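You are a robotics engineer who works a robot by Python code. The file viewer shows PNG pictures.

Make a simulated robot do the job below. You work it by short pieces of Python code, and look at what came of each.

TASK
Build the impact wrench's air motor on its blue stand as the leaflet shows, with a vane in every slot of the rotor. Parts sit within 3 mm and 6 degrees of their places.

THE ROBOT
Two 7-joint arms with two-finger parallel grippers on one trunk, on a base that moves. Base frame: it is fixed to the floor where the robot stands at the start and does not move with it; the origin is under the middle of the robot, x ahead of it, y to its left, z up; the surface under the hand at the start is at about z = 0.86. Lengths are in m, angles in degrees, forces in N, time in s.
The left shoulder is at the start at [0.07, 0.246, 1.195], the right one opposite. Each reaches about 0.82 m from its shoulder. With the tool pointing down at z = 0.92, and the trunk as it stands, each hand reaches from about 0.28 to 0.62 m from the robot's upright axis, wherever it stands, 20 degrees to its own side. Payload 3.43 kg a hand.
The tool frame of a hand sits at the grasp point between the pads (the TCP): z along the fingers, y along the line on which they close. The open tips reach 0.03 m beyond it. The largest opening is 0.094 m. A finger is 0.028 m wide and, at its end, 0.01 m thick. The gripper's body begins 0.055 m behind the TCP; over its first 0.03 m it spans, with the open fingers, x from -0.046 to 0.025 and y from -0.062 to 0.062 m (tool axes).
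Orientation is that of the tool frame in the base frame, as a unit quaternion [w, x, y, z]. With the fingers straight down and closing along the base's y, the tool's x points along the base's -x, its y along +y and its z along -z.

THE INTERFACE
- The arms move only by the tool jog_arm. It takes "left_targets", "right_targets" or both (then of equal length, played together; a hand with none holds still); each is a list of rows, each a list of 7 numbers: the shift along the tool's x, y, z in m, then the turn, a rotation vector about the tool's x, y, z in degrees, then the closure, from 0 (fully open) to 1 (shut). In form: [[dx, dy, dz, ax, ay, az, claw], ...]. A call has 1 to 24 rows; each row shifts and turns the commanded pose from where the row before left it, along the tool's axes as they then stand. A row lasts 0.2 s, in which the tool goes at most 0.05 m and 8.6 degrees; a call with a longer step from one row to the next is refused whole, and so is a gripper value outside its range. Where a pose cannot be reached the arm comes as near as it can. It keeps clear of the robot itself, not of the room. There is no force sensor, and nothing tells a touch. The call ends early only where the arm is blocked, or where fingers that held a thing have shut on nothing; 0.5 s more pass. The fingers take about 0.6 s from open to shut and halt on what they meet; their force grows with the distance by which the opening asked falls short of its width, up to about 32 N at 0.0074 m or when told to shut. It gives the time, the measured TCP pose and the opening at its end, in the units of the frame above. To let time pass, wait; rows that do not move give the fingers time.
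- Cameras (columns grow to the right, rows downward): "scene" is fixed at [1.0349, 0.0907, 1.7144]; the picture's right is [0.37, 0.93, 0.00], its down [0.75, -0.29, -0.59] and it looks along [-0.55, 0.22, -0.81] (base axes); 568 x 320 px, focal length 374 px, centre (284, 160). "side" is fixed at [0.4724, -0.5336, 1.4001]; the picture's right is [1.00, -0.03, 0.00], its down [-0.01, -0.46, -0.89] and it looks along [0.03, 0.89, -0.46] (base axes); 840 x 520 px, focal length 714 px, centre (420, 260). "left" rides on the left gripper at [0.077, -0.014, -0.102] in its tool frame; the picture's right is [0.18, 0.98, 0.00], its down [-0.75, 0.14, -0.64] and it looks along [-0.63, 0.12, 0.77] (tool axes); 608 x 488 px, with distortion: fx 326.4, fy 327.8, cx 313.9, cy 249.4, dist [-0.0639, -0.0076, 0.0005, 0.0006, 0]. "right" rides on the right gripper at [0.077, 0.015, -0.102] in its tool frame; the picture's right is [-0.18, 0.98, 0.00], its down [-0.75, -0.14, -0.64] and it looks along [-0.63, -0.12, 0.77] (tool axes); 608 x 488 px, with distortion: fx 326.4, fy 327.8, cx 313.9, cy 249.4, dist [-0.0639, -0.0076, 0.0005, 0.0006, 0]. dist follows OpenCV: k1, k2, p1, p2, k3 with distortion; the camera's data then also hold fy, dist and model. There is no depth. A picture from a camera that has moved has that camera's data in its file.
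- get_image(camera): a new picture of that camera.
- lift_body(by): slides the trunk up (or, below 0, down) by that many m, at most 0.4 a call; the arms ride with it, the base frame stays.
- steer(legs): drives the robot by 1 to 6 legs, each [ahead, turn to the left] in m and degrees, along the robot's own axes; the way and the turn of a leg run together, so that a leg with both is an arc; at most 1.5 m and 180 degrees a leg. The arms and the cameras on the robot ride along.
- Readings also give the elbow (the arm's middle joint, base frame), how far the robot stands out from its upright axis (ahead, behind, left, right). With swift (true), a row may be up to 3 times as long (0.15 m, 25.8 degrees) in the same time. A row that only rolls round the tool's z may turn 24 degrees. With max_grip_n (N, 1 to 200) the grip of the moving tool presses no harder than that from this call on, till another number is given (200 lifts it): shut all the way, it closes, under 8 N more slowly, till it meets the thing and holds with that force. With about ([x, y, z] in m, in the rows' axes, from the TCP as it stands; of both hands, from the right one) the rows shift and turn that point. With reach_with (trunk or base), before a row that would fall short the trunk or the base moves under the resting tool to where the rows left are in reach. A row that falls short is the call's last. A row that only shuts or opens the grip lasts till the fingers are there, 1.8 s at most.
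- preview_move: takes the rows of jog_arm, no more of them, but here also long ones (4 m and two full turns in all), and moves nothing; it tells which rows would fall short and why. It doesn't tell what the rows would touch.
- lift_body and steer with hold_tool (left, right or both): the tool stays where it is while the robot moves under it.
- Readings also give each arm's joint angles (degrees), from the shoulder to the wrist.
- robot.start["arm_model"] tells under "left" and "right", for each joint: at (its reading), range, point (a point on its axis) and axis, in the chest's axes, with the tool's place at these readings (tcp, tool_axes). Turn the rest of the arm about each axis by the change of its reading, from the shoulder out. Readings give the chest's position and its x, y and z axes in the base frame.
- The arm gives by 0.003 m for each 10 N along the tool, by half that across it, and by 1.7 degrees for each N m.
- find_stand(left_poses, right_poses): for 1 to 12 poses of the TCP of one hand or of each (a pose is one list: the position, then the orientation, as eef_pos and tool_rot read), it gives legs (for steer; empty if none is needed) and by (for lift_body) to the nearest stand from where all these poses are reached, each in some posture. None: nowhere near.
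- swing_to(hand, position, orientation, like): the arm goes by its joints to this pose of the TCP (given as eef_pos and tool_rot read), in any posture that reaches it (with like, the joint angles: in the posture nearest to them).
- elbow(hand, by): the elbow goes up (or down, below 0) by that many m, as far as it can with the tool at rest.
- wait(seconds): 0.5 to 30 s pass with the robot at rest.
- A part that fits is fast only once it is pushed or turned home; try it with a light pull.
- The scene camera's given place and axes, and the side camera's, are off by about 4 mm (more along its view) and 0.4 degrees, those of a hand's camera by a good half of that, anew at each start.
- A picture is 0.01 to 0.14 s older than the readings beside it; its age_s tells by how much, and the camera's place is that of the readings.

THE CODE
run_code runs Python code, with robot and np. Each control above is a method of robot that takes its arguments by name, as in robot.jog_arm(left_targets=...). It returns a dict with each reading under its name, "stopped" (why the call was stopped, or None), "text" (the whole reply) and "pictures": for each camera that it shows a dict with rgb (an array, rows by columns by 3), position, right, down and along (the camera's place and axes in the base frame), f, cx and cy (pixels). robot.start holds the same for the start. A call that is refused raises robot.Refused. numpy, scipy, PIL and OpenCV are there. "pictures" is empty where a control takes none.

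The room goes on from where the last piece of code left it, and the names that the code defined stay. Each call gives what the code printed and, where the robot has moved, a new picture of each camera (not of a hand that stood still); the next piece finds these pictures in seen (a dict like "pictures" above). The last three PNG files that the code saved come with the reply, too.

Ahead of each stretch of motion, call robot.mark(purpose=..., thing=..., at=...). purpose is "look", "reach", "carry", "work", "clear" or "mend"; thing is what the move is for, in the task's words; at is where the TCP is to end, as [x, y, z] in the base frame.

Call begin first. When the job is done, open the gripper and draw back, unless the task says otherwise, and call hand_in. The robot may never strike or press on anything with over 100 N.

Request:
begin()

```text
The code runs in /workdir/runs/start0.
clock: 0.0
left_eef_pos: [0.4187, 0.4126, 1.1378]
left_tool_rot: [0.001, -0.001, 1.0, 0.0]
left_finger_gap: 0.0939
left_joint angles: [142.9, 83.2, 56.1, 110.2, 52.5, 133.7, 157.4]
left_elbow: [0.1154, 0.5313, 1.2314]
right_eef_pos: [0.4885, -0.0031, 1.2058]
right_tool_rot: [0.0, 0.001, 1.0, 0.001]
right_finger_gap: 0.0942
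right_joint angles: [140.2, 6.8, 56.6, 77.4, 112.8, 101.2, -159.3]
right_elbow: [0.2683, -0.2587, 1.4052]
trunk travel left (down, up): [-0.775, 0.065]
robot x, y, heading: [0.002, -0.0004, 0.0]
stands out: [0.543, 0.272, 0.597, 0.331]
chest position: [-0.0005, 0.0012, 1.1943]
chest axes: [[1.0, 0.0, -0.0001], [0.0, 1.0, -0.0002], [0.0001, 0.0002, 1.0]]
at 0 s; pictures: scene, right, left, side
```

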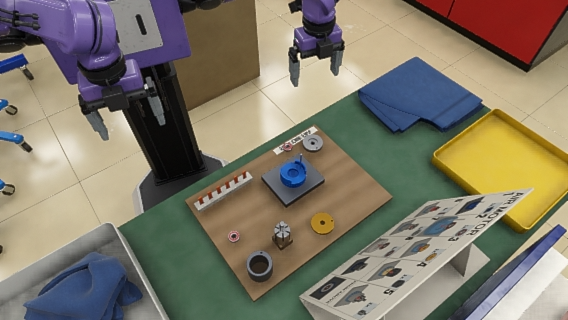

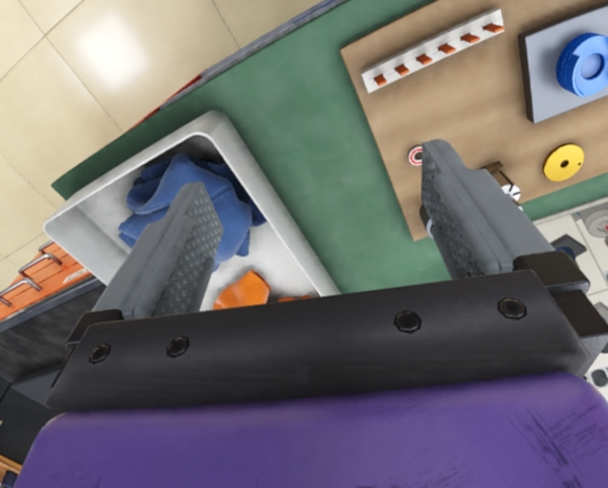

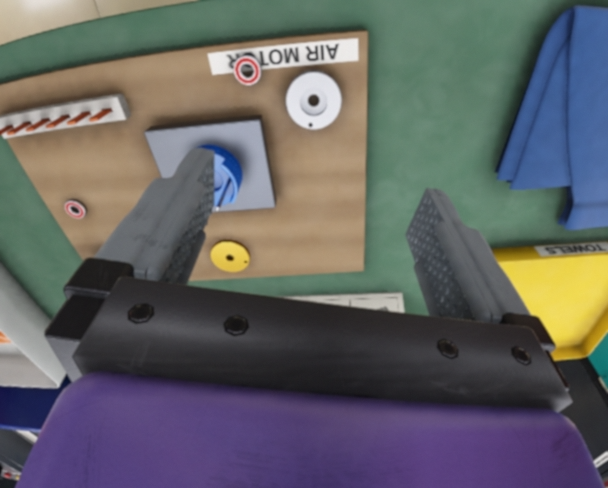

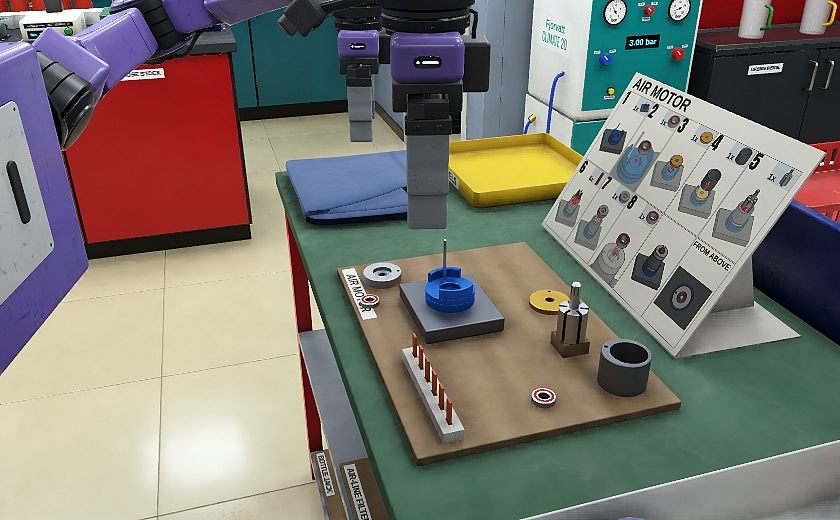

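```python
from PIL import Image
import cv2, os
print(robot.start.keys())
print(robot.start['arm_model'])
P=robot.start['pictures']
for k,p in P.items():
    print(k,{a:(b if a!='rgb' else b.shape) for a,b in p.items()})
def crop(p,box,s,name):
    im=p['rgb'] if isinstance(p,dict) else p
    x0,y0,x1,y1=box
    Image.fromarray(im[y0:y1,x0:x1]).resize(((x1-x0)*s,(y1-y0)*s),Image.LANCZOS).save(name)
crop(P['side'],(530,60,840,370),4,'a.png')
crop(P['side'],(330,220,700,480),4,'b.png')
crop(P['scene'],(170,110,410,310),5,'c.png')
```

```text
dict_keys(['stopped', 'text', 'clock', 'left_eef_pos', 'left_tool_rot', 'left_finger_gap', 'left_joint angles', 'left_elbow', 'right_eef_pos', 'right_tool_rot', 'right_finger_gap', 'right_joint angles', 'right_elbow', 'trunk travel left (down, up)', 'robot x, y, heading', 'stands out', 'chest position', 'chest axes', 'pictures', 'arm_model'])
{'left': {'at': [142.91, 83.15, 56.05, 110.16, 52.49, 133.69, 157.39], 'range': [[-66.0, 170.0], [-23.0, 147.0], [-147.0, 147.0], [2.0, 144.0], [-164.0, 164.0], [-164.0, 164.0], [-172.0, 172.0]], 'point': [[0.0698, 0.1768, 0.0001], [0.0698, 0.2461, 0.0001], [0.0761, 0.3323, 0.0084], [0.1186, 0.5306, 0.0372], [0.2222, 0.5107, 0.0718], [0.4178, 0.4117, 0.1328], [0.4178, 0.4117, 0.0778]], 'axis': [[0.0, -1.0, -0.0002], [-0.7978, -0.0001, 0.6029], [-0.0719, -0.9929, -0.0953], [0.3275, 0.0667, -0.9425], [-0.8596, 0.435, -0.2679], [-0.3333, 0.7992, 0.5002], [-0.0002, -0.0001, 1.0]], 'slides': [False, False, False, False, False, False, False], 'tcp': [0.4178, 0.4117, -0.0572], 'tool_axes': [[-1.0, -0.0003, -0.0002], [-0.0004, 1.0, 0.0001], [0.0002, 0.0001, -1.0]]}, 'right': {'at': [140.2, 6.84, 56.55, 77.42, 112.76, 101.2, -159.31], 'range': [[-66.0, 170.0], [-23.0, 147.0], [-147.0, 147.0], [2.0, 144.0],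 [-164.0, 164.0], [-164.0, 164.0], [-172.0, 172.0]], 'point': [[0.0698, -0.1773, 0.0], [0.0698, -0.2465, 0.0], [0.125, -0.2569, 0.0663], [0.2683, -0.2564, 0.2127], [0.3492, -0.1815, 0.2255], [0.4888, -0.0035, 0.202], [0.4888, -0.0034, 0.147]], 'axis': [[0.0, -1.0, -0.0002], [0.7684, 0.0001, -0.64], [0.6355, -0.1192, 0.7629], [-0.5991, 0.5471, 0.5845], [0.6138, 0.7827, -0.1035], [-0.3043, 0.8117, -0.4986], [-0.0006, 0.0018, -1.0]], 'slides': [False, False, False, False, False, False, False], 'tcp': [0.4887, -0.0031, 0.012], 'tool_axes': [[-1.0, 0.0024, 0.0006], [0.0024, 1.0, 0.0018], [-0.0006, 0.0018, -1.0]]}}
scene {'position': array([1.0349, 0.0907, 1.7144]), 'right': array([0.3654, 0.9309, 0.    ]), 'down': array([ 0.7511, -0.2948, -0.5908]), 'along': array([-0.5499,  0.2158, -0.8068]), 'f': 374.0, 'cx': 284.0, 'cy': 160.0, 'age_s': 0.113, 'rgb': (320, 568, 3)}
right {'position': array([0.412 , 0.0113, 1.3068]), 'right': array([0.1861, 0.9826, 0.0017]), 'down': array([ 0.7536, -0.1438,  0.6415]), 'along': array([ 0.6305, -0.1181, -0.7672]), 'f': 326.4, 'cx': 313.9, 'cy': 249.4, 'fy': 327.8, 'dist': array([-0.0639, -0.0076,  0.0005,  0.0006,  0.    ]), 'model': 'radial', 'age_s': 0.015, 'rgb': (488, 608, 3)}
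left {'position': array([0.3419, 0.3981, 1.2392]), 'right': array([-1.822e-01,  9.832e-01,  5.000e-04]), 'down': array([0.753 , 0.1392, 0.6432]), 'along': array([ 0.6324,  0.1176, -0.7657]), 'f': 326.4, 'cx': 313.9, 'cy': 249.4, 'fy': 327.8, 'dist': array([-0.0639, -0.0076,  0.0005,  0.0006,  0.    ]), 'model': 'radial', 'age_s': 0.026, 'rgb': (488, 608, 3)}
side {'position': array([ 0.4724, -0.5336,  1.4001]), 'right': array([ 0.9996, -0.0297,  0.    ]), 'down': array([-0.0137, -0.4622, -0.8867]), 'along': array([ 0.0263,  0.8863, -0.4624]), 'f': 714.3, 'cx': 420.0, 'cy': 260.0, 'age_s': 0.067, 'rgb': (520, 840, 3)}
at 0 s; pictures: a.png, b.png, c.png
```

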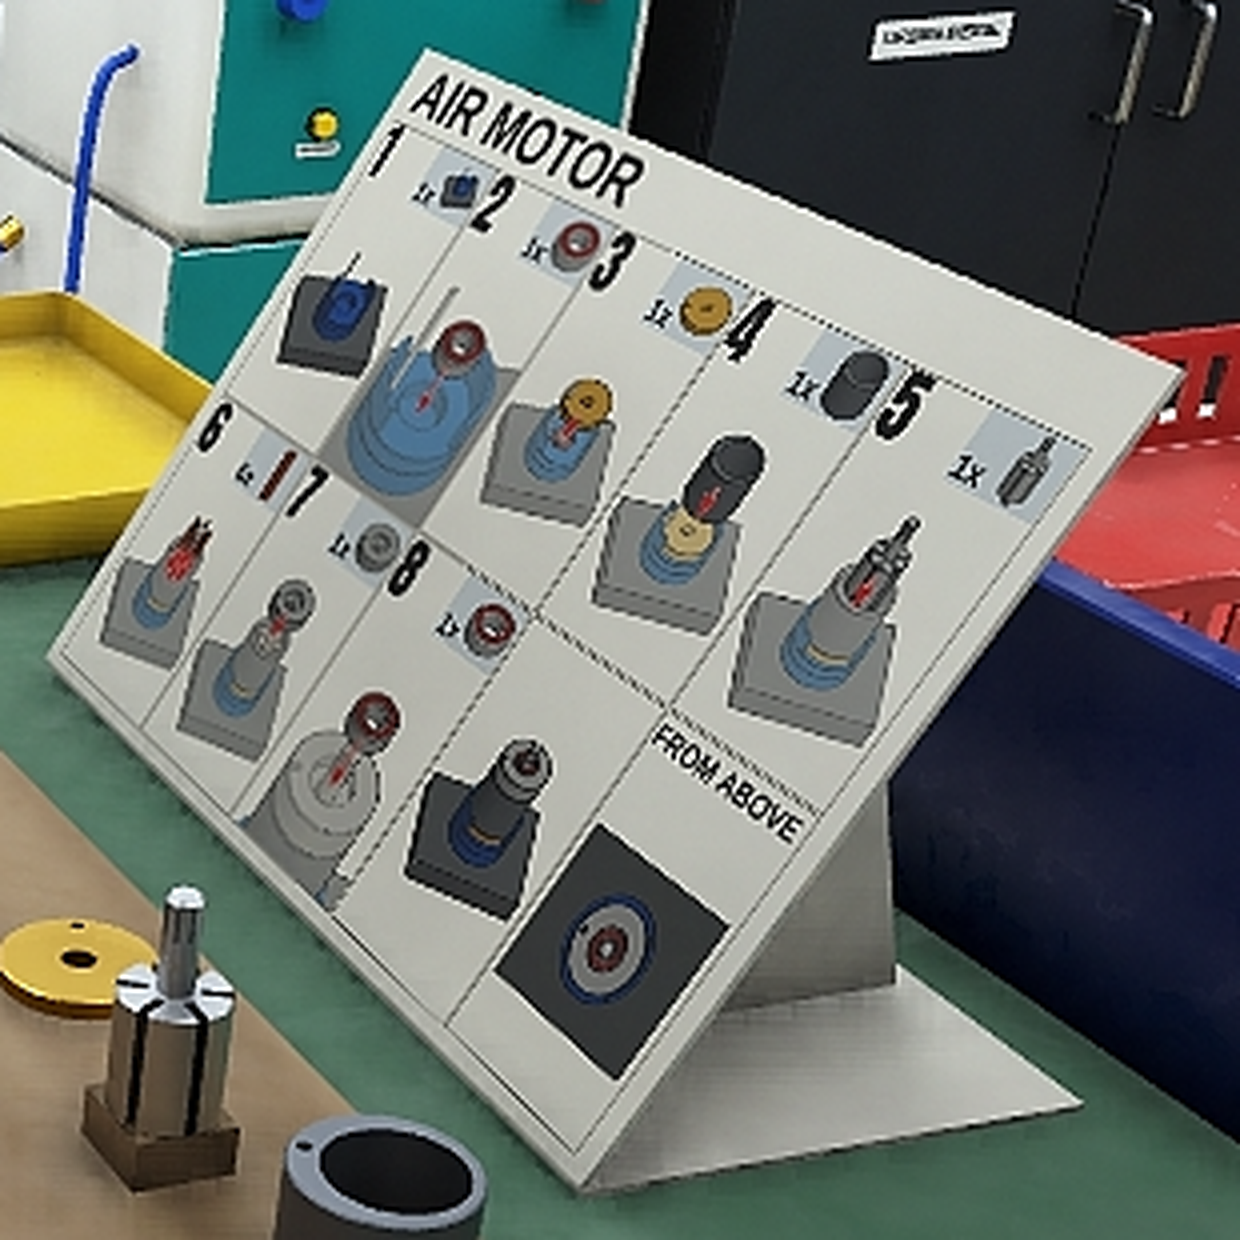

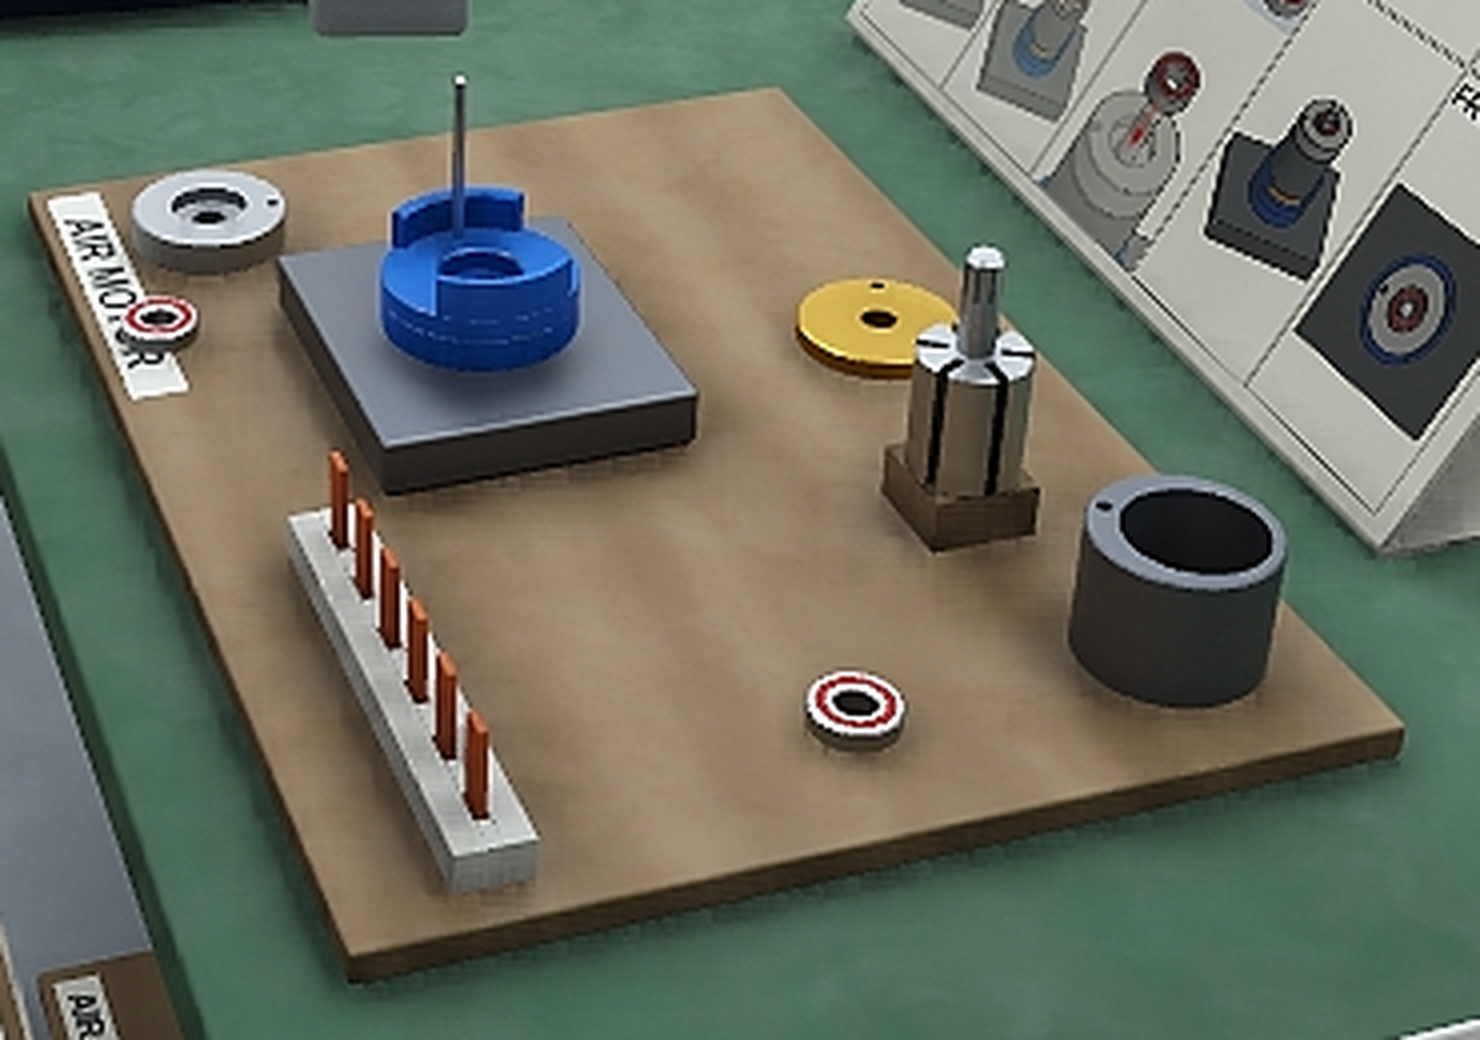

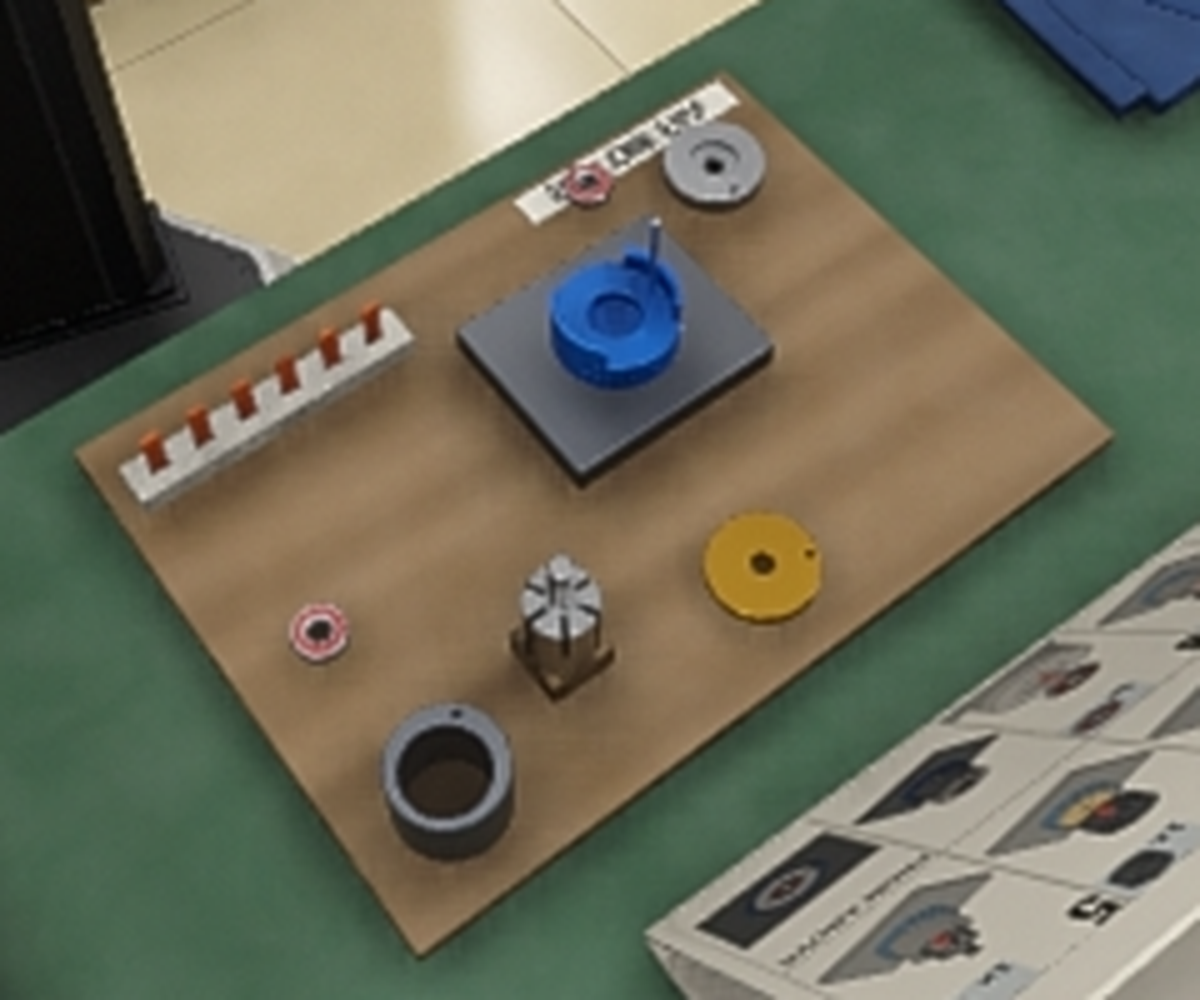

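```python
import time
def grab(cam,n=6):
    acc=None
    for i in range(n):
        r=robot.get_image(camera=cam)
        p=r['pictures'][cam]
        acc=p['rgb'].astype(np.float32) if acc is None else acc+p['rgb']
    q=dict(p); q['f32']=acc/n; q['rgb']=np.clip(acc/n+0.5,0,255).astype(np.uint8)
    return q
t=time.time()
S0={c:grab(c,8) for c in ['scene','side','left','right']}
print(time.time()-t)
r=robot.get_image(camera='left'); print(r.keys(), r['text'])
src=np.float32([[530+428/4,60+48/4],[530+1186/4,60+372/4],[530+582/4,60+1190/4],[530+46/4,60+660/4]])-0.5
W,H=1500,1050
M=cv2.getPerspectiveTransform(src,np.float32([[0,0],[W,0],[W,H],[0,H]]))
Image.fromarray(cv2.warpPerspective(S0['side']['rgb'],M,(W,H),flags=cv2.INTER_CUBIC)).save('a.png')
crop(S0['left'],(0,10,400,300),4,'b.png')
crop(S0['right'],(330,0,608,260),5,'c.png')
```

```text
9.656402111053467
dict_keys(['stopped', 'text', 'taken', 'pictures']) taken
at 0 s; pictures: a.png, b.png, c.png
```

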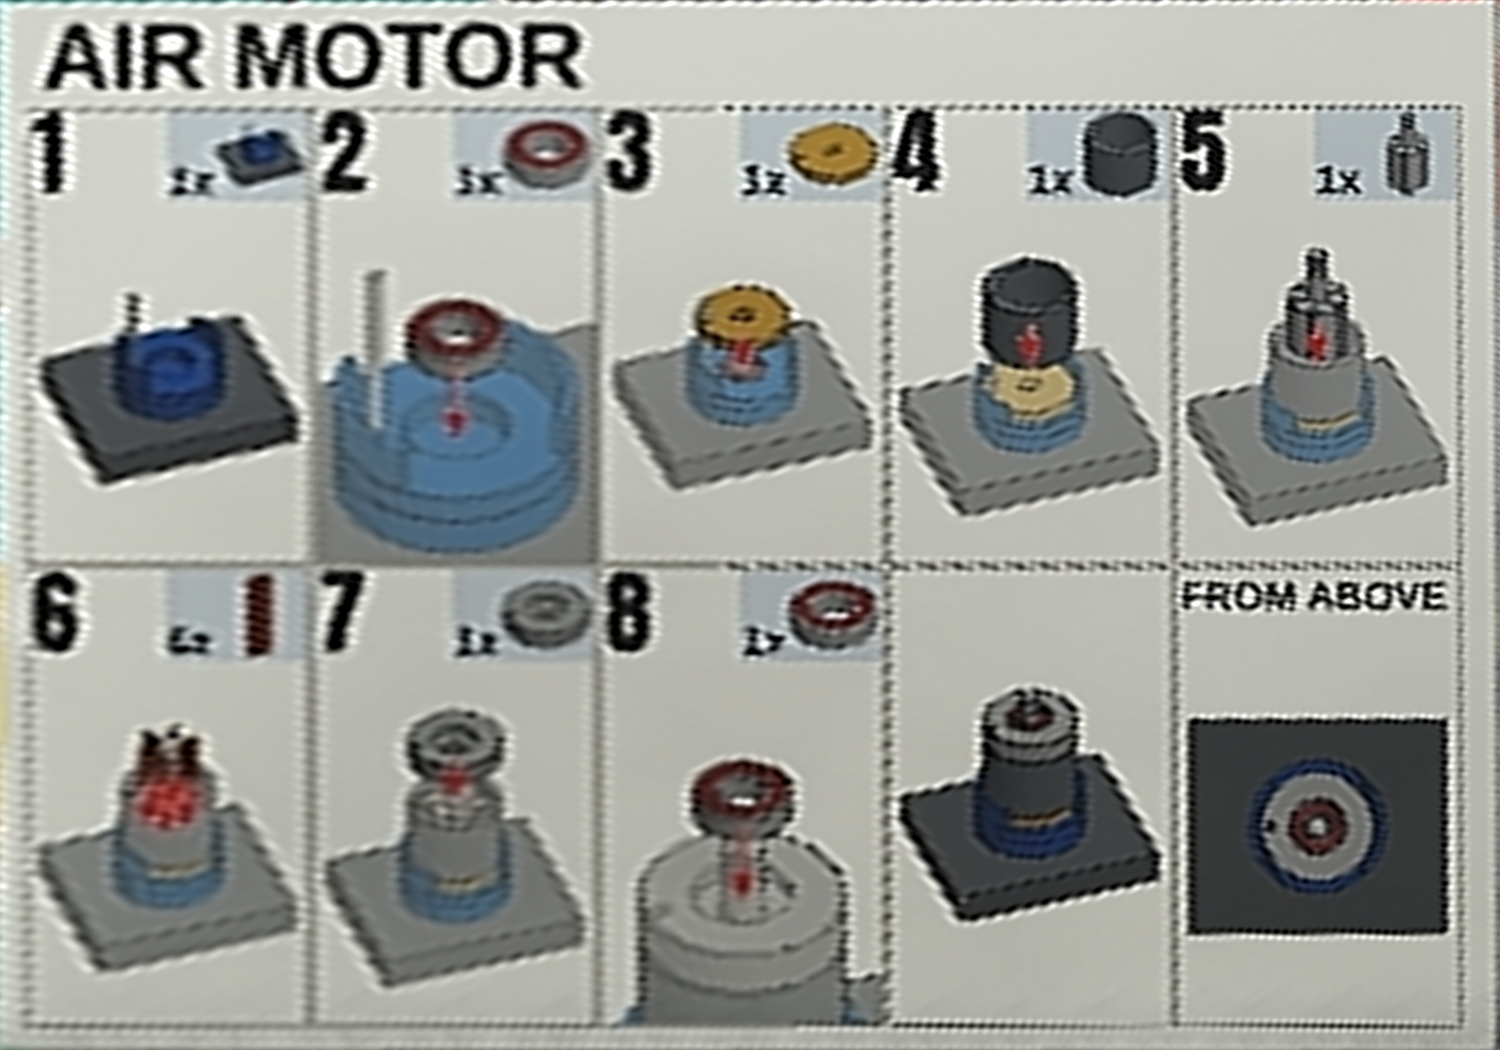

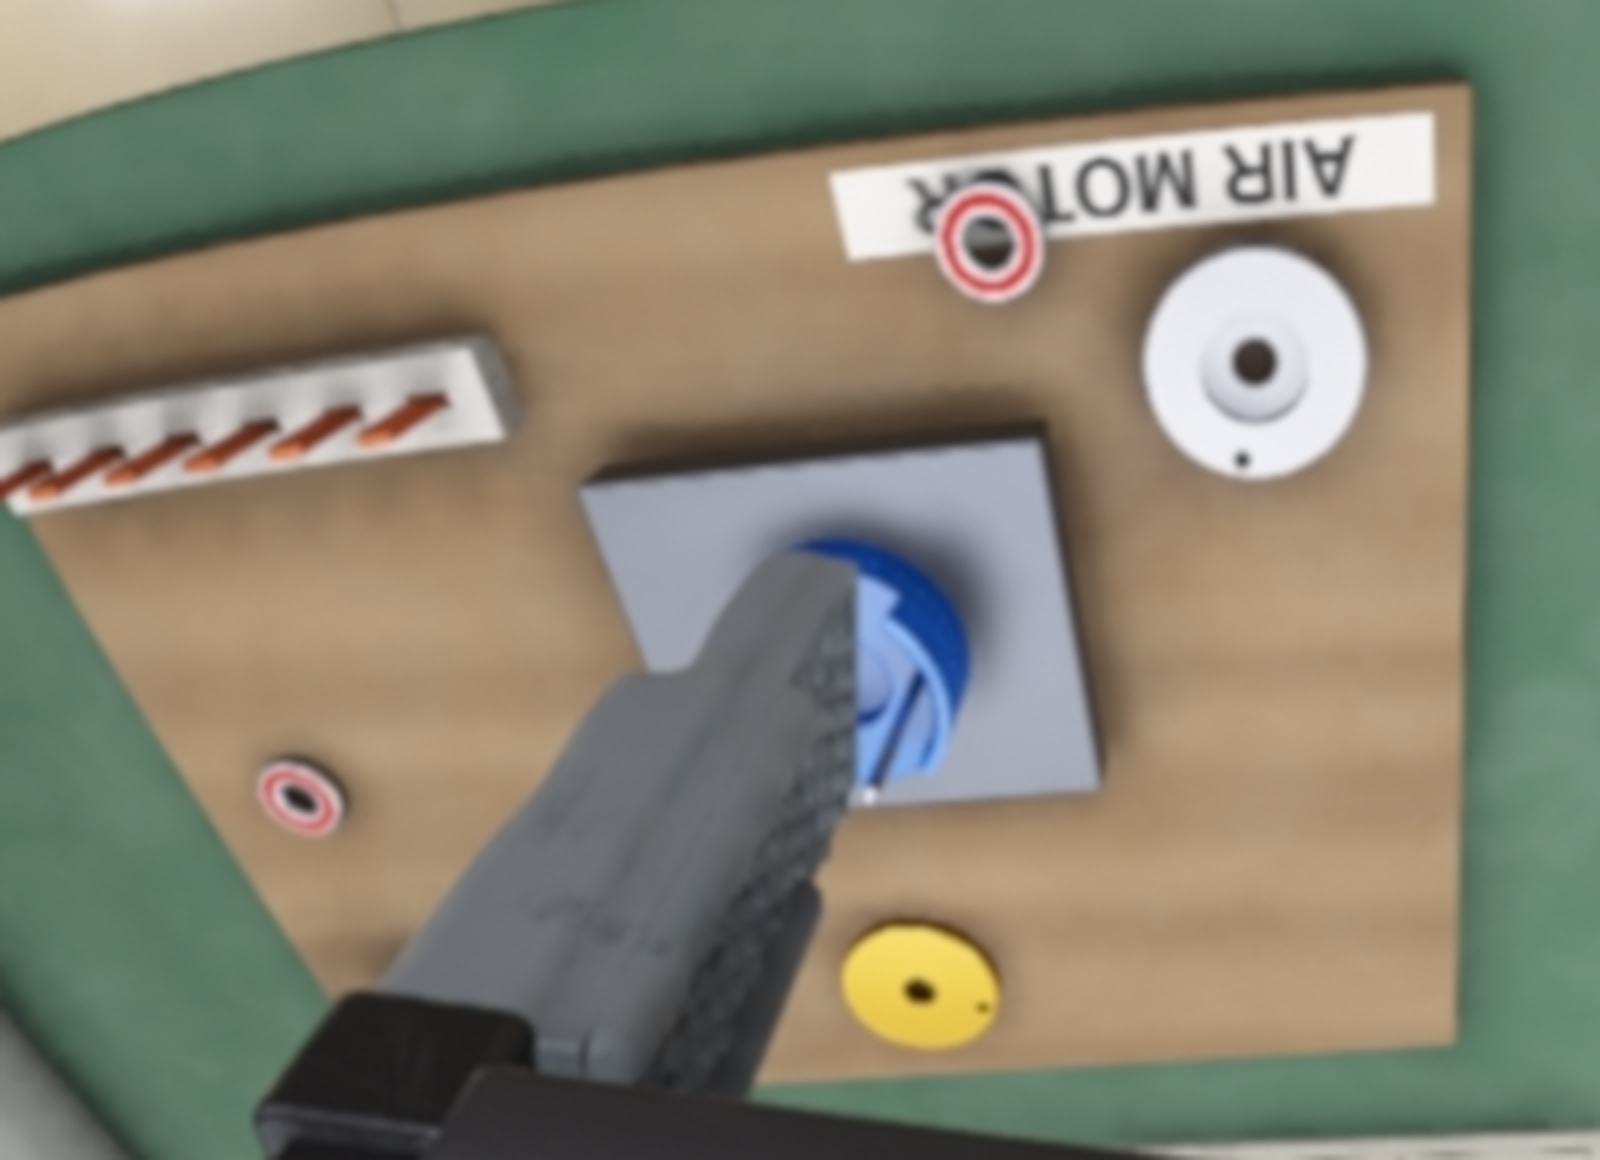

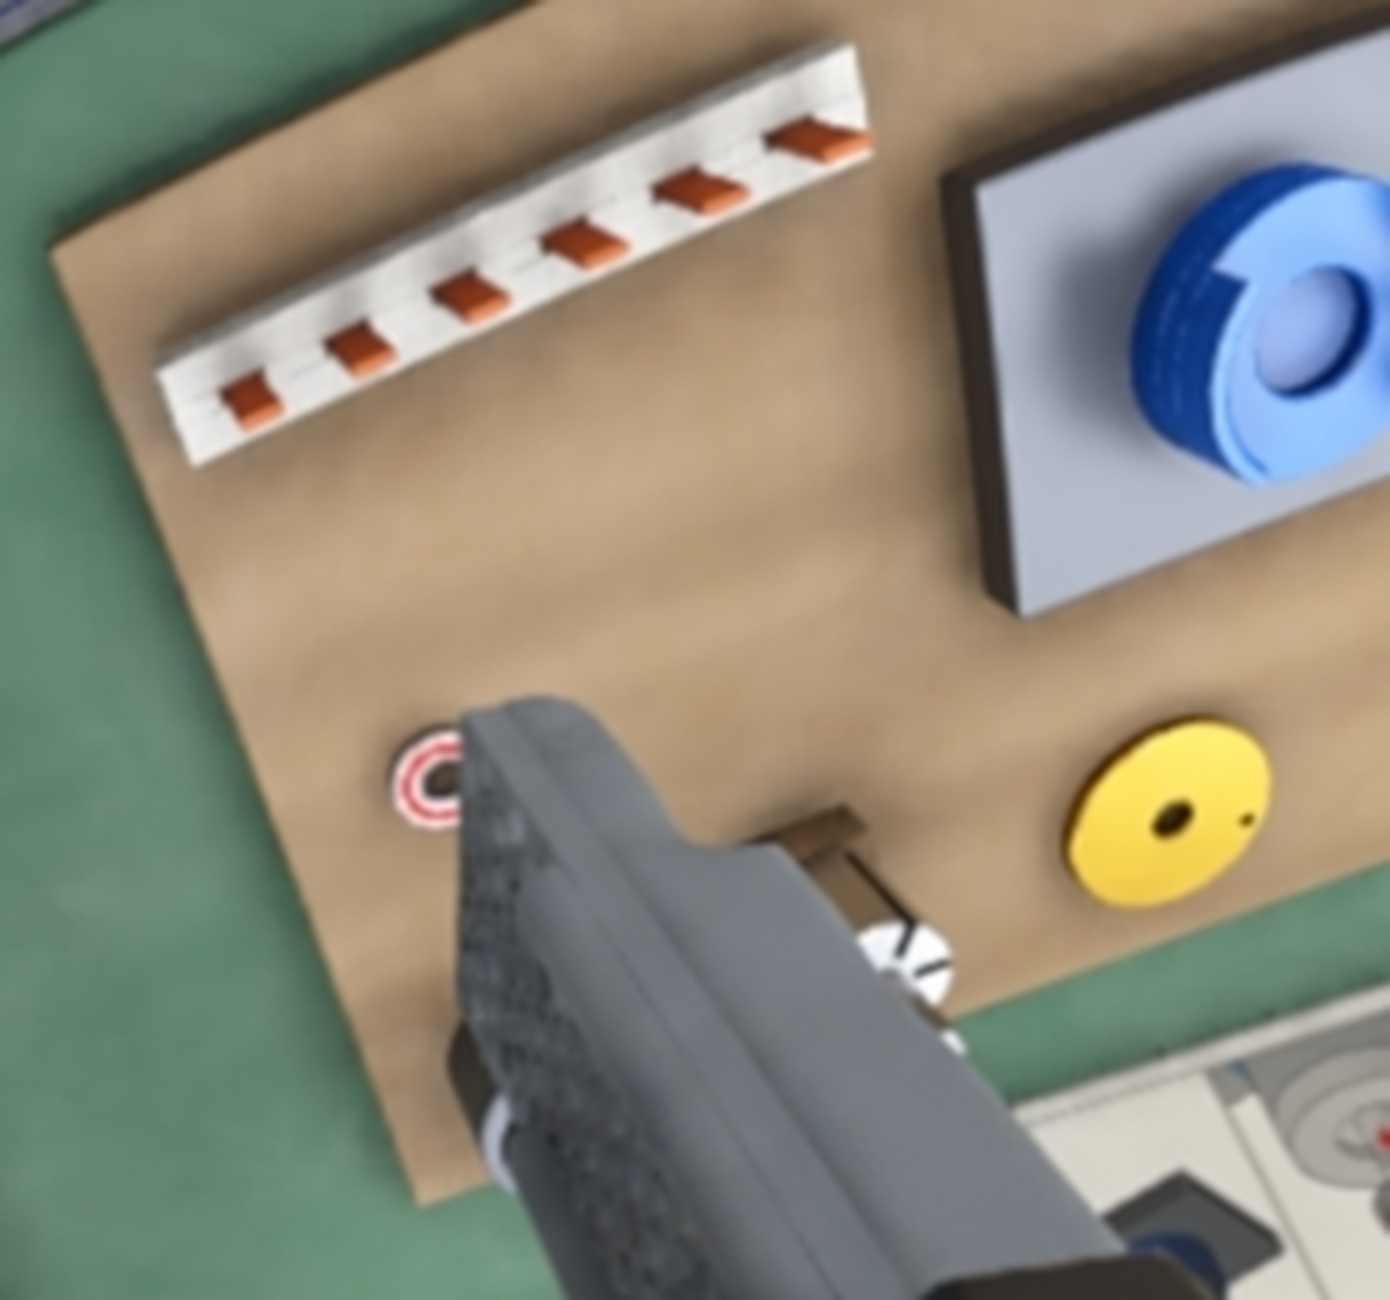

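```python
from scipy.spatial.transform import Rotation as Rot
from scipy.optimize import least_squares
from scipy import ndimage as ndi
np.set_printoptions(precision=4,suppress=True,linewidth=160)
def camRt(p,corr=None):
    R=np.array([p['right'],p['down'],p['along']]).T
    U,_,Vt=np.linalg.svd(R); R=U@Vt
    t=np.array(p['position'],float)
    if corr is not None:
        t=t+R@corr[:3]; R=R@Rot.from_rotvec(corr[3:6]).as_matrix()
    return R,t
def projRt(p,R,t,X):
    Y=(np.asarray(X,float)-t)@R
    x=Y[...,0]/Y[...,2]; y=Y[...,1]/Y[...,2]
    if 'dist' in p:
        k1,k2,p1,p2,k3=p['dist']; r2=x*x+y*y
        g=1+k1*r2+k2*r2*r2+k3*r2**3
        x,y=x*g+2*p1*x*y+p2*(r2+2*x*x), y*g+p1*(r2+2*y*y)+2*p2*x*y
    return np.stack([p['cx']+p['f']*x,p['cy']+p.get('fy',p['f'])*y],-1)
def rayc(p,uv):
    uv=np.asarray(uv,float)
    xd=(uv[...,0]-p['cx'])/p['f']; yd=(uv[...,1]-p['cy'])/p.get('fy',p['f'])
    x,y=xd.copy(),yd.copy()
    if 'dist' in p:
        k1,k2,p1,p2,k3=p['dist']
        for i in range(25):
            r2=x*x+y*y; g=1+k1*r2+k2*r2*r2+k3*r2**3
            x,y=(xd-(2*p1*x*y+p2*(r2+2*x*x)))/g,(yd-(p1*(r2+2*y*y)+2*p2*x*y))/g
    return np.stack([x,y,np.ones_like(x)],-1)
raw={'side':((330,220),4,dict(A=(30,193),B=(779,87),C=(1404,727),D=(349,958),s1=(277,258),s2=(569,217),s3=(697,391),s4=(384,447),pin=(460,79),bc=(879,319),bs=(877,286),b1=(160,316),b2=(855,703),gs=(272,203),cs=(1103,506),rt=(985,257),v1=(338,455),v6=(478,717),k1=(455,855),k2=(538,841),k3=(287,518))),
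'scene':((170,110),5,dict(A=(722,68),B=(1114,434),C=(420,955),D=(76,455),s1=(648,213),s2=(774,346),s3=(582,473),s4=(457,336),pin=(655,223),bc=(762,563),bs=(811,553),b1=(588,182),b2=(319,630),gs=(734,189),cs=(456,713),rt=(560,565),v1=(371,309),v6=(149,438))),
'left':((0,10),4,dict(A=(1473,84),B=(1456,1043),s1=(1040,437),s2=(1100,789),s4=(580,490),pin=(869,796),bc=(920,991),bs=(983,1007),b1=(990,243),b2=(299,799),gs=(1242,460),v1=(375,438),k3=(472,345))),
'right':((330,0),5,dict(D=(50,252),C=(421,1205),s4=(977,187),s3=(1023,617),bc=(1172,819),bs=(1247,820),v1=(847,149),v6=(265,417),k1=(157,373),k2=(195,467),k3=(853,44)))}
names=sorted({k for v in raw.values() for k in v[2]}); cams=list(raw)
def res(x):
    r=[]
    for i,c in enumerate(cams):
        corr=x[6*i:6*i+6]; R,t=camRt(S0[c],corr)
        o,s,d=raw[c]
        for k,uv in d.items():
            X=x[24+3*names.index(k):][:3]
            r+=list((projRt(S0[c],R,t,X)-(np.array(o)+np.array(uv)/s))/0.4)
        sg=1 if c in('side','scene') else 0.55
        r+=list(corr[:3]/(0.003*sg))+list(corr[3:]/np.radians(0.3*sg))
    return np.array(r)
x0=np.r_[np.zeros(24),np.tile([0.5,0.25,0.88],len(names))]
sol=least_squares(res,x0,x_scale=0.001)
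print(sol.cost,len(sol.fun))
for i,c in enumerate(cams): print(c,sol.x[6*i:6*i+3]*1000,np.degrees(sol.x[6*i+3:6*i+6]))
PT={k:sol.x[24+3*i:27+3*i] for i,k in enumerate(names)}
for k in PT: print(k,PT[k])
CORR={c:sol.x[6*i:6*i+6].copy() for i,c in enumerate(cams)}
```

```text
21.451868837110318 150
side [-2.2292  2.9647  0.3649] [ 0.1065 -0.2803 -0.0459]
scene [ 0.2628 -1.8188 -0.9065] [0.1552 0.0313 0.3507]
left [-0.2592 -1.0537 -1.7727] [ 0.0289  0.0137 -0.089 ]
right [1.2342 1.7495 1.9602] [-0.0733 -0.141   0.0844]
A [0.3645 0.4552 0.871 ]
B [0.672  0.5388 0.8717]
C [0.7877 0.1158 0.8705]
D [0.4808 0.031  0.8691]
b1 [0.42   0.3443 0.8794]
b2 [0.6281 0.1198 0.8794]
bc [0.6752 0.3338 0.8803]
bs [0.679  0.3577 0.8802]
cs [0.707  0.1637 0.916 ]
gs [0.4604 0.4161 0.8861]
k1 [0.5089 0.0514 0.8852]
k2 [0.5319 0.0584 0.8835]
k3 [0.4649 0.2102 0.8843]
pin [0.5256 0.3371 0.9751]
rt [0.6802 0.2249 0.9667]
s1 [0.462  0.3625 0.8923]
s2 [0.5688 0.3902 0.892 ]
s3 [0.6011 0.2676 0.8928]
s4 [0.4969 0.2385 0.8918]
v1 [0.4811 0.197  0.9153]
v6 [0.5156 0.0713 0.9152]
at 0 s; pictures: none, as the robot has not moved
```

```python
for c in S0: S0[c]['cam']=c
def Rt(p):
    if 'Rt' in p: return p['Rt']
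    return camRt(p,CORR[p['cam']])
def proj(p,X):
    R,t=Rt(p); return projRt(p,R,t,X)
def back(p,uv,z):
    R,t=Rt(p); d=rayc(p,uv)@R.T
    return t+d*((z-t[2])/d[...,2])[...,None]
def circ(c,r,a0=0,a1=360,n=90):
    a=np.radians(np.linspace(a0,a1,n))
    return np.array(c)+r*np.stack([np.cos(a),np.sin(a),0*a],-1)
def view(p,box,s,curves=(),pts=(),gamma=1.0):
    x0,y0,x1,y1=[int(v) for v in box]
    im=Image.fromarray(p['rgb']).crop((x0,y0,x1,y1)).resize(((x1-x0)*s,(y1-y0)*s),Image.BICUBIC)
    im=np.array(im)
    if gamma!=1: im=(255*(im/255.)**gamma).astype(np.uint8)
    cols=[(0,255,0),(255,0,255),(255,255,0),(0,255,255),(255,80,0)]
    for i,C in enumerate(curves):
        C=np.asarray(C); uv=proj(p,C) if C.shape[-1]==3 else C
        q=((uv-[x0,y0])*s-0.5)*16
        cv2.polylines(im,[np.round(q).astype(np.int32)],False,cols[i%5],1,cv2.LINE_AA,4)
    for i,C in enumerate(pts):
        C=np.atleast_2d(C)
        if C.size==0: continue
        uv=proj(p,C) if C.shape[-1]==3 else C
        for q in ((uv-[x0,y0])*s-0.5)*16:
            cv2.circle(im,tuple(int(v) for v in np.round(q)),24,cols[(i+4)%5],-1,cv2.LINE_AA,4)
    return im
def viewat(p,X,half,size=500,**k):
    R,t=Rt(p); uv=proj(p,np.array(X)); h=int(np.ceil(half*p['f']/((np.array(X)-t)@R[:,2])))
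    s=max(1,int(round(size/(2*h)))); u,v=np.round(uv).astype(int)
    im=view(p,(u-h,v-h,u+h,v+h),s,**k)
    cv2.putText(im,f"{u-h},{v-h} x{s}",(4,14),cv2.FONT_HERSHEY_SIMPLEX,0.5,(255,255,255),1,cv2.LINE_AA)
    return im
def mosaic(ims,name,nc=3):
    h=max(i.shape[0] for i in ims); w=max(i.shape[1] for i in ims); nr=-(-len(ims)//nc)
    M=np.zeros((h*nr,w*min(nc,len(ims)),3),np.uint8)
    for k,i in enumerate(ims): M[(k//nc)*h:(k//nc)*h+i.shape[0],(k%nc)*w:(k%nc)*w+i.shape[1]]=i
    Image.fromarray(M).save(name)
sc=np.mean([PT[k] for k in('s1','s2','s3','s4')],0); print(sc)
gc=back(S0['left'],np.array([1255/4,10+362/4]),0.886); print(gc)
cc=back(S0['scene'],np.array([170+447/5,110+767/5]),0.916); print(cc)
def at(c,z): return np.array([c[0],c[1],z])
cur=[circ(at(sc,0.917),0.033),circ(at(sc,0.917),0.014),circ(at(sc,0.93),0.033,60,150),circ(at(sc,0.93),0.033,240,330),circ(PT['b1'],0.013),circ(PT['b2'],0.013),circ(PT['bc'],0.029),circ(gc,0.029),circ(cc,0.029),circ(at(PT['rt'],0.936),0.018),circ(PT['rt'],0.005)]
mosaic([viewat(S0[c],X,h,curves=cur) for X,h,cs in[(at(sc,0.92),0.06,('side','scene','right')),(at(PT['rt'],0.93),0.05,('side','scene')),(cc,0.05,('side',))] for c in cs],'a.png')
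mosaic([viewat(S0[c],X,h,curves=cur) for X,h,cs in[(PT['b1'],0.025,('side','left')),(PT['b2'],0.025,('side',)),(PT['bc'],0.04,('side','right')),(gc,0.04,('left',))] for c in cs],'b.png')
```

```text
[0.5322 0.3147 0.8922]
[0.4349 0.4149 0.886 ]
[0.729  0.1517 0.916 ]
at 0 s; pictures: a.png, b.png
```

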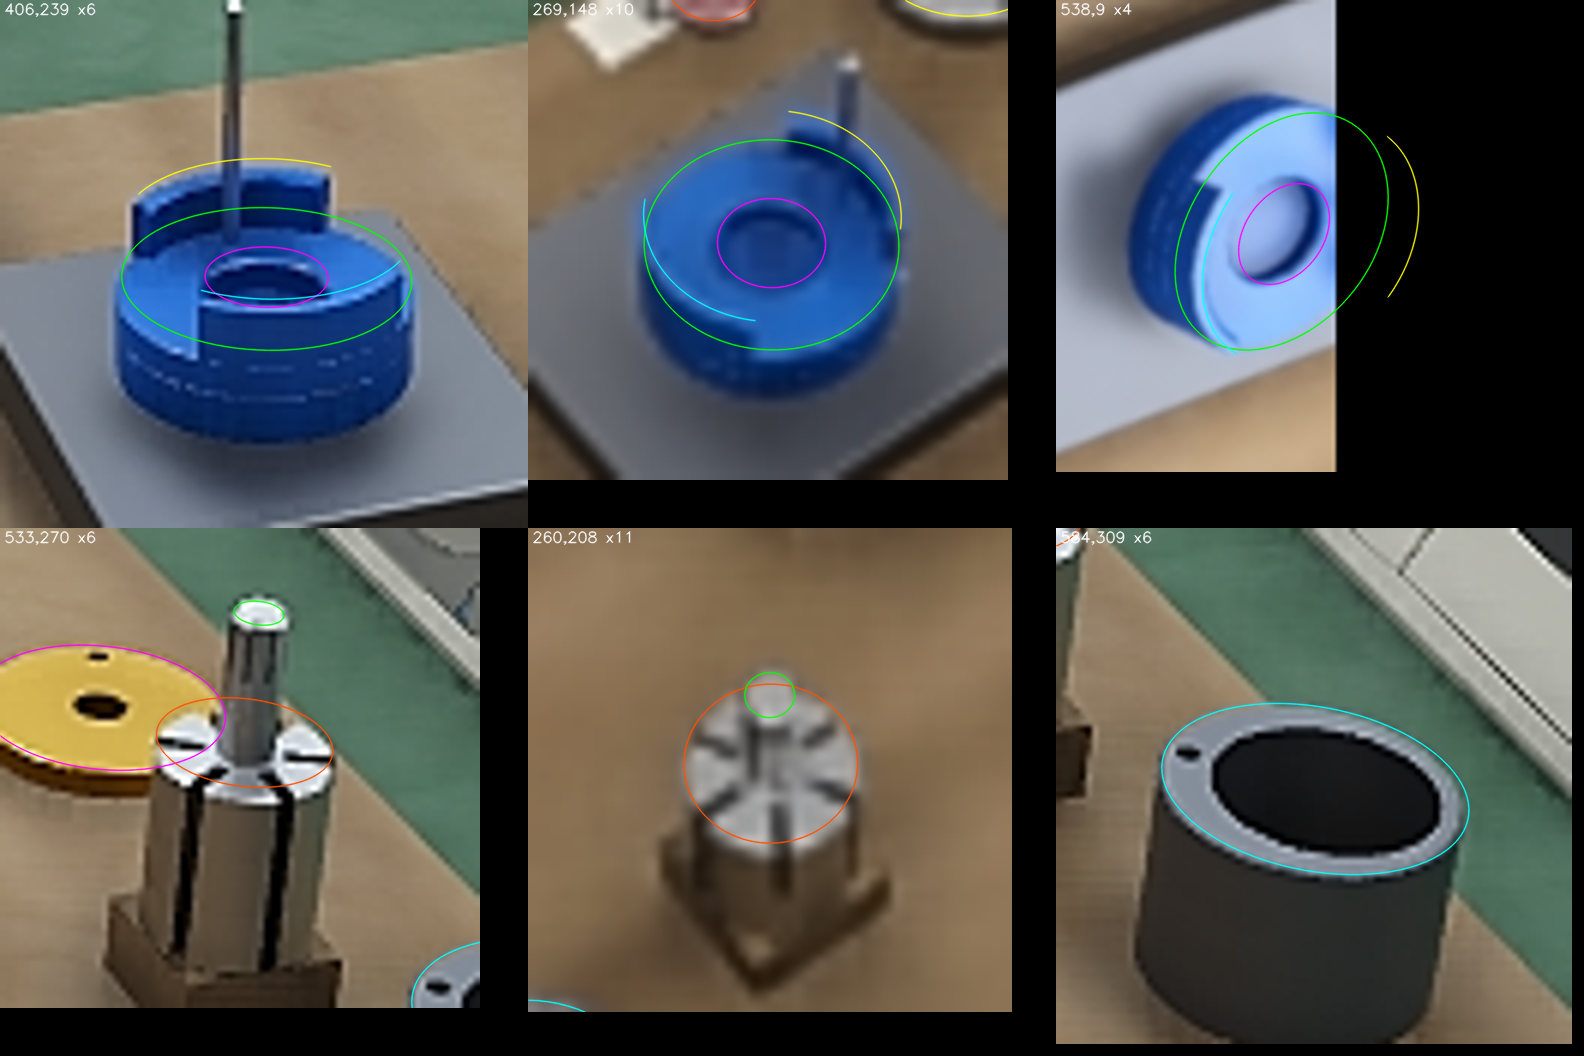

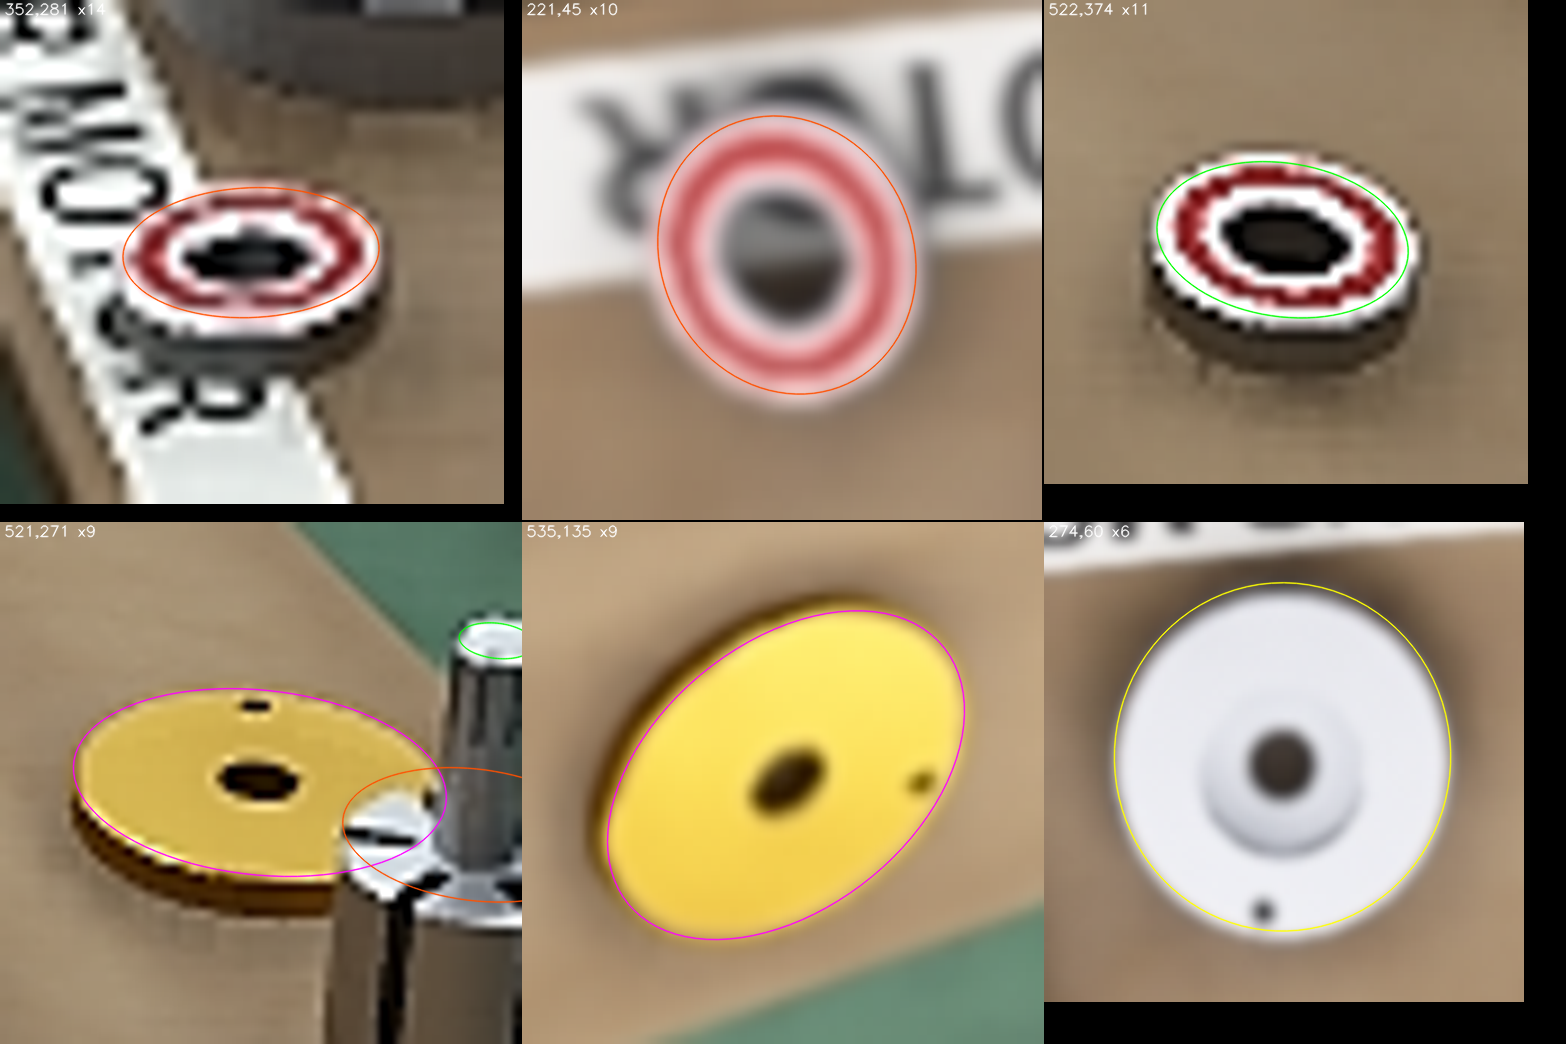

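```python
TH=np.radians(15.3); nv=np.array([np.cos(TH),np.sin(TH),0]); lv=np.array([-np.sin(TH),np.cos(TH),0])
for uv in [(118,226),(358,91),(170,196.5),(322,110)]:
    X=back(S0['scene'],np.array(uv,float),0.86); print(X,X@nv,X@lv)
for uv in [(276,173),(387,519)]:
    X=back(S0['side'],np.array(uv,float),0.86); print(X,X@nv,X@lv)
im=view(S0['scene'],(60,0,300,240),5,curves=[circ([0,0,0.2],0.27),circ([0,0,0.0],0.27),circ([0,0,0.86],0.1)],gamma=0.6); Image.fromarray(im).save('a.png')
def Rdown(phi):
    a=np.radians(phi); x=np.array([np.cos(a),np.sin(a),0]); z=np.array([0,0,-1.]); return np.array([x,np.cross(z,x),z]).T
def quat(R):
    q=Rot.from_matrix(R).as_quat(); return [q[3],q[0],q[1],q[2]]
def pose(X,phi): return [float(v) for v in list(X)+quat(Rdown(phi))]
L=[pose(at(PT['b1'],0.905),105),pose(at(PT['bc'],0.903),81),pose(at(cc,0.93),151),pose(at(cc,1.06),151),pose(at(PT['rt'],0.98),151),pose(at(PT['rt'],1.09),151),pose(at(gc,0.903),3),pose(at(sc,1.08),105),pose(at(PT['v6'],0.93),105)]
print(robot.find_stand(left_poses=L))
print(robot.find_stand(right_poses=[pose(at(cc,0.93),151),pose(at(sc,1.0),105),pose(at(sc,0.96),105)]))
```

```text
[ 0.4835 -0.1425  0.86  ] 0.4287747230238532 -0.26506244849651706
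[0.2764 0.6522 0.86  ] 0.4387054766521518 0.5561487704573765
[ 0.4465 -0.0033  0.86  ] 0.42981444437025434 -0.1210352645262456
[0.3103 0.5058 0.86  ] 0.43272356862285916 0.40601015425139
[0.1979 0.9117 0.86  ] 0.43147522269156197 0.8272025178212211
[ 0.45   -0.0392  0.86  ] 0.4236618930522542 -0.15653872019627388
{'stopped': None, 'text': 'legs: [[0.0, -26.6], [0.1677, 0.0], [0.0, 26.6]]\nby: 0.0', 'legs': [[0.0, -26.6], [0.1677, 0.0], [0.0, 26.6]], 'by': 0.0, 'pictures': {}}
{'stopped': None, 'text': 'legs: [[0.0, 63.4], [0.1677, 0.0], [0.0, -33.4]]\nby: 0.0', 'legs': [[0.0, 63.4], [0.1677, 0.0], [0.0, -33.4]], 'by': 0.0, 'pictures': {}}
at 0 s; pictures: scene, side, a.png
```

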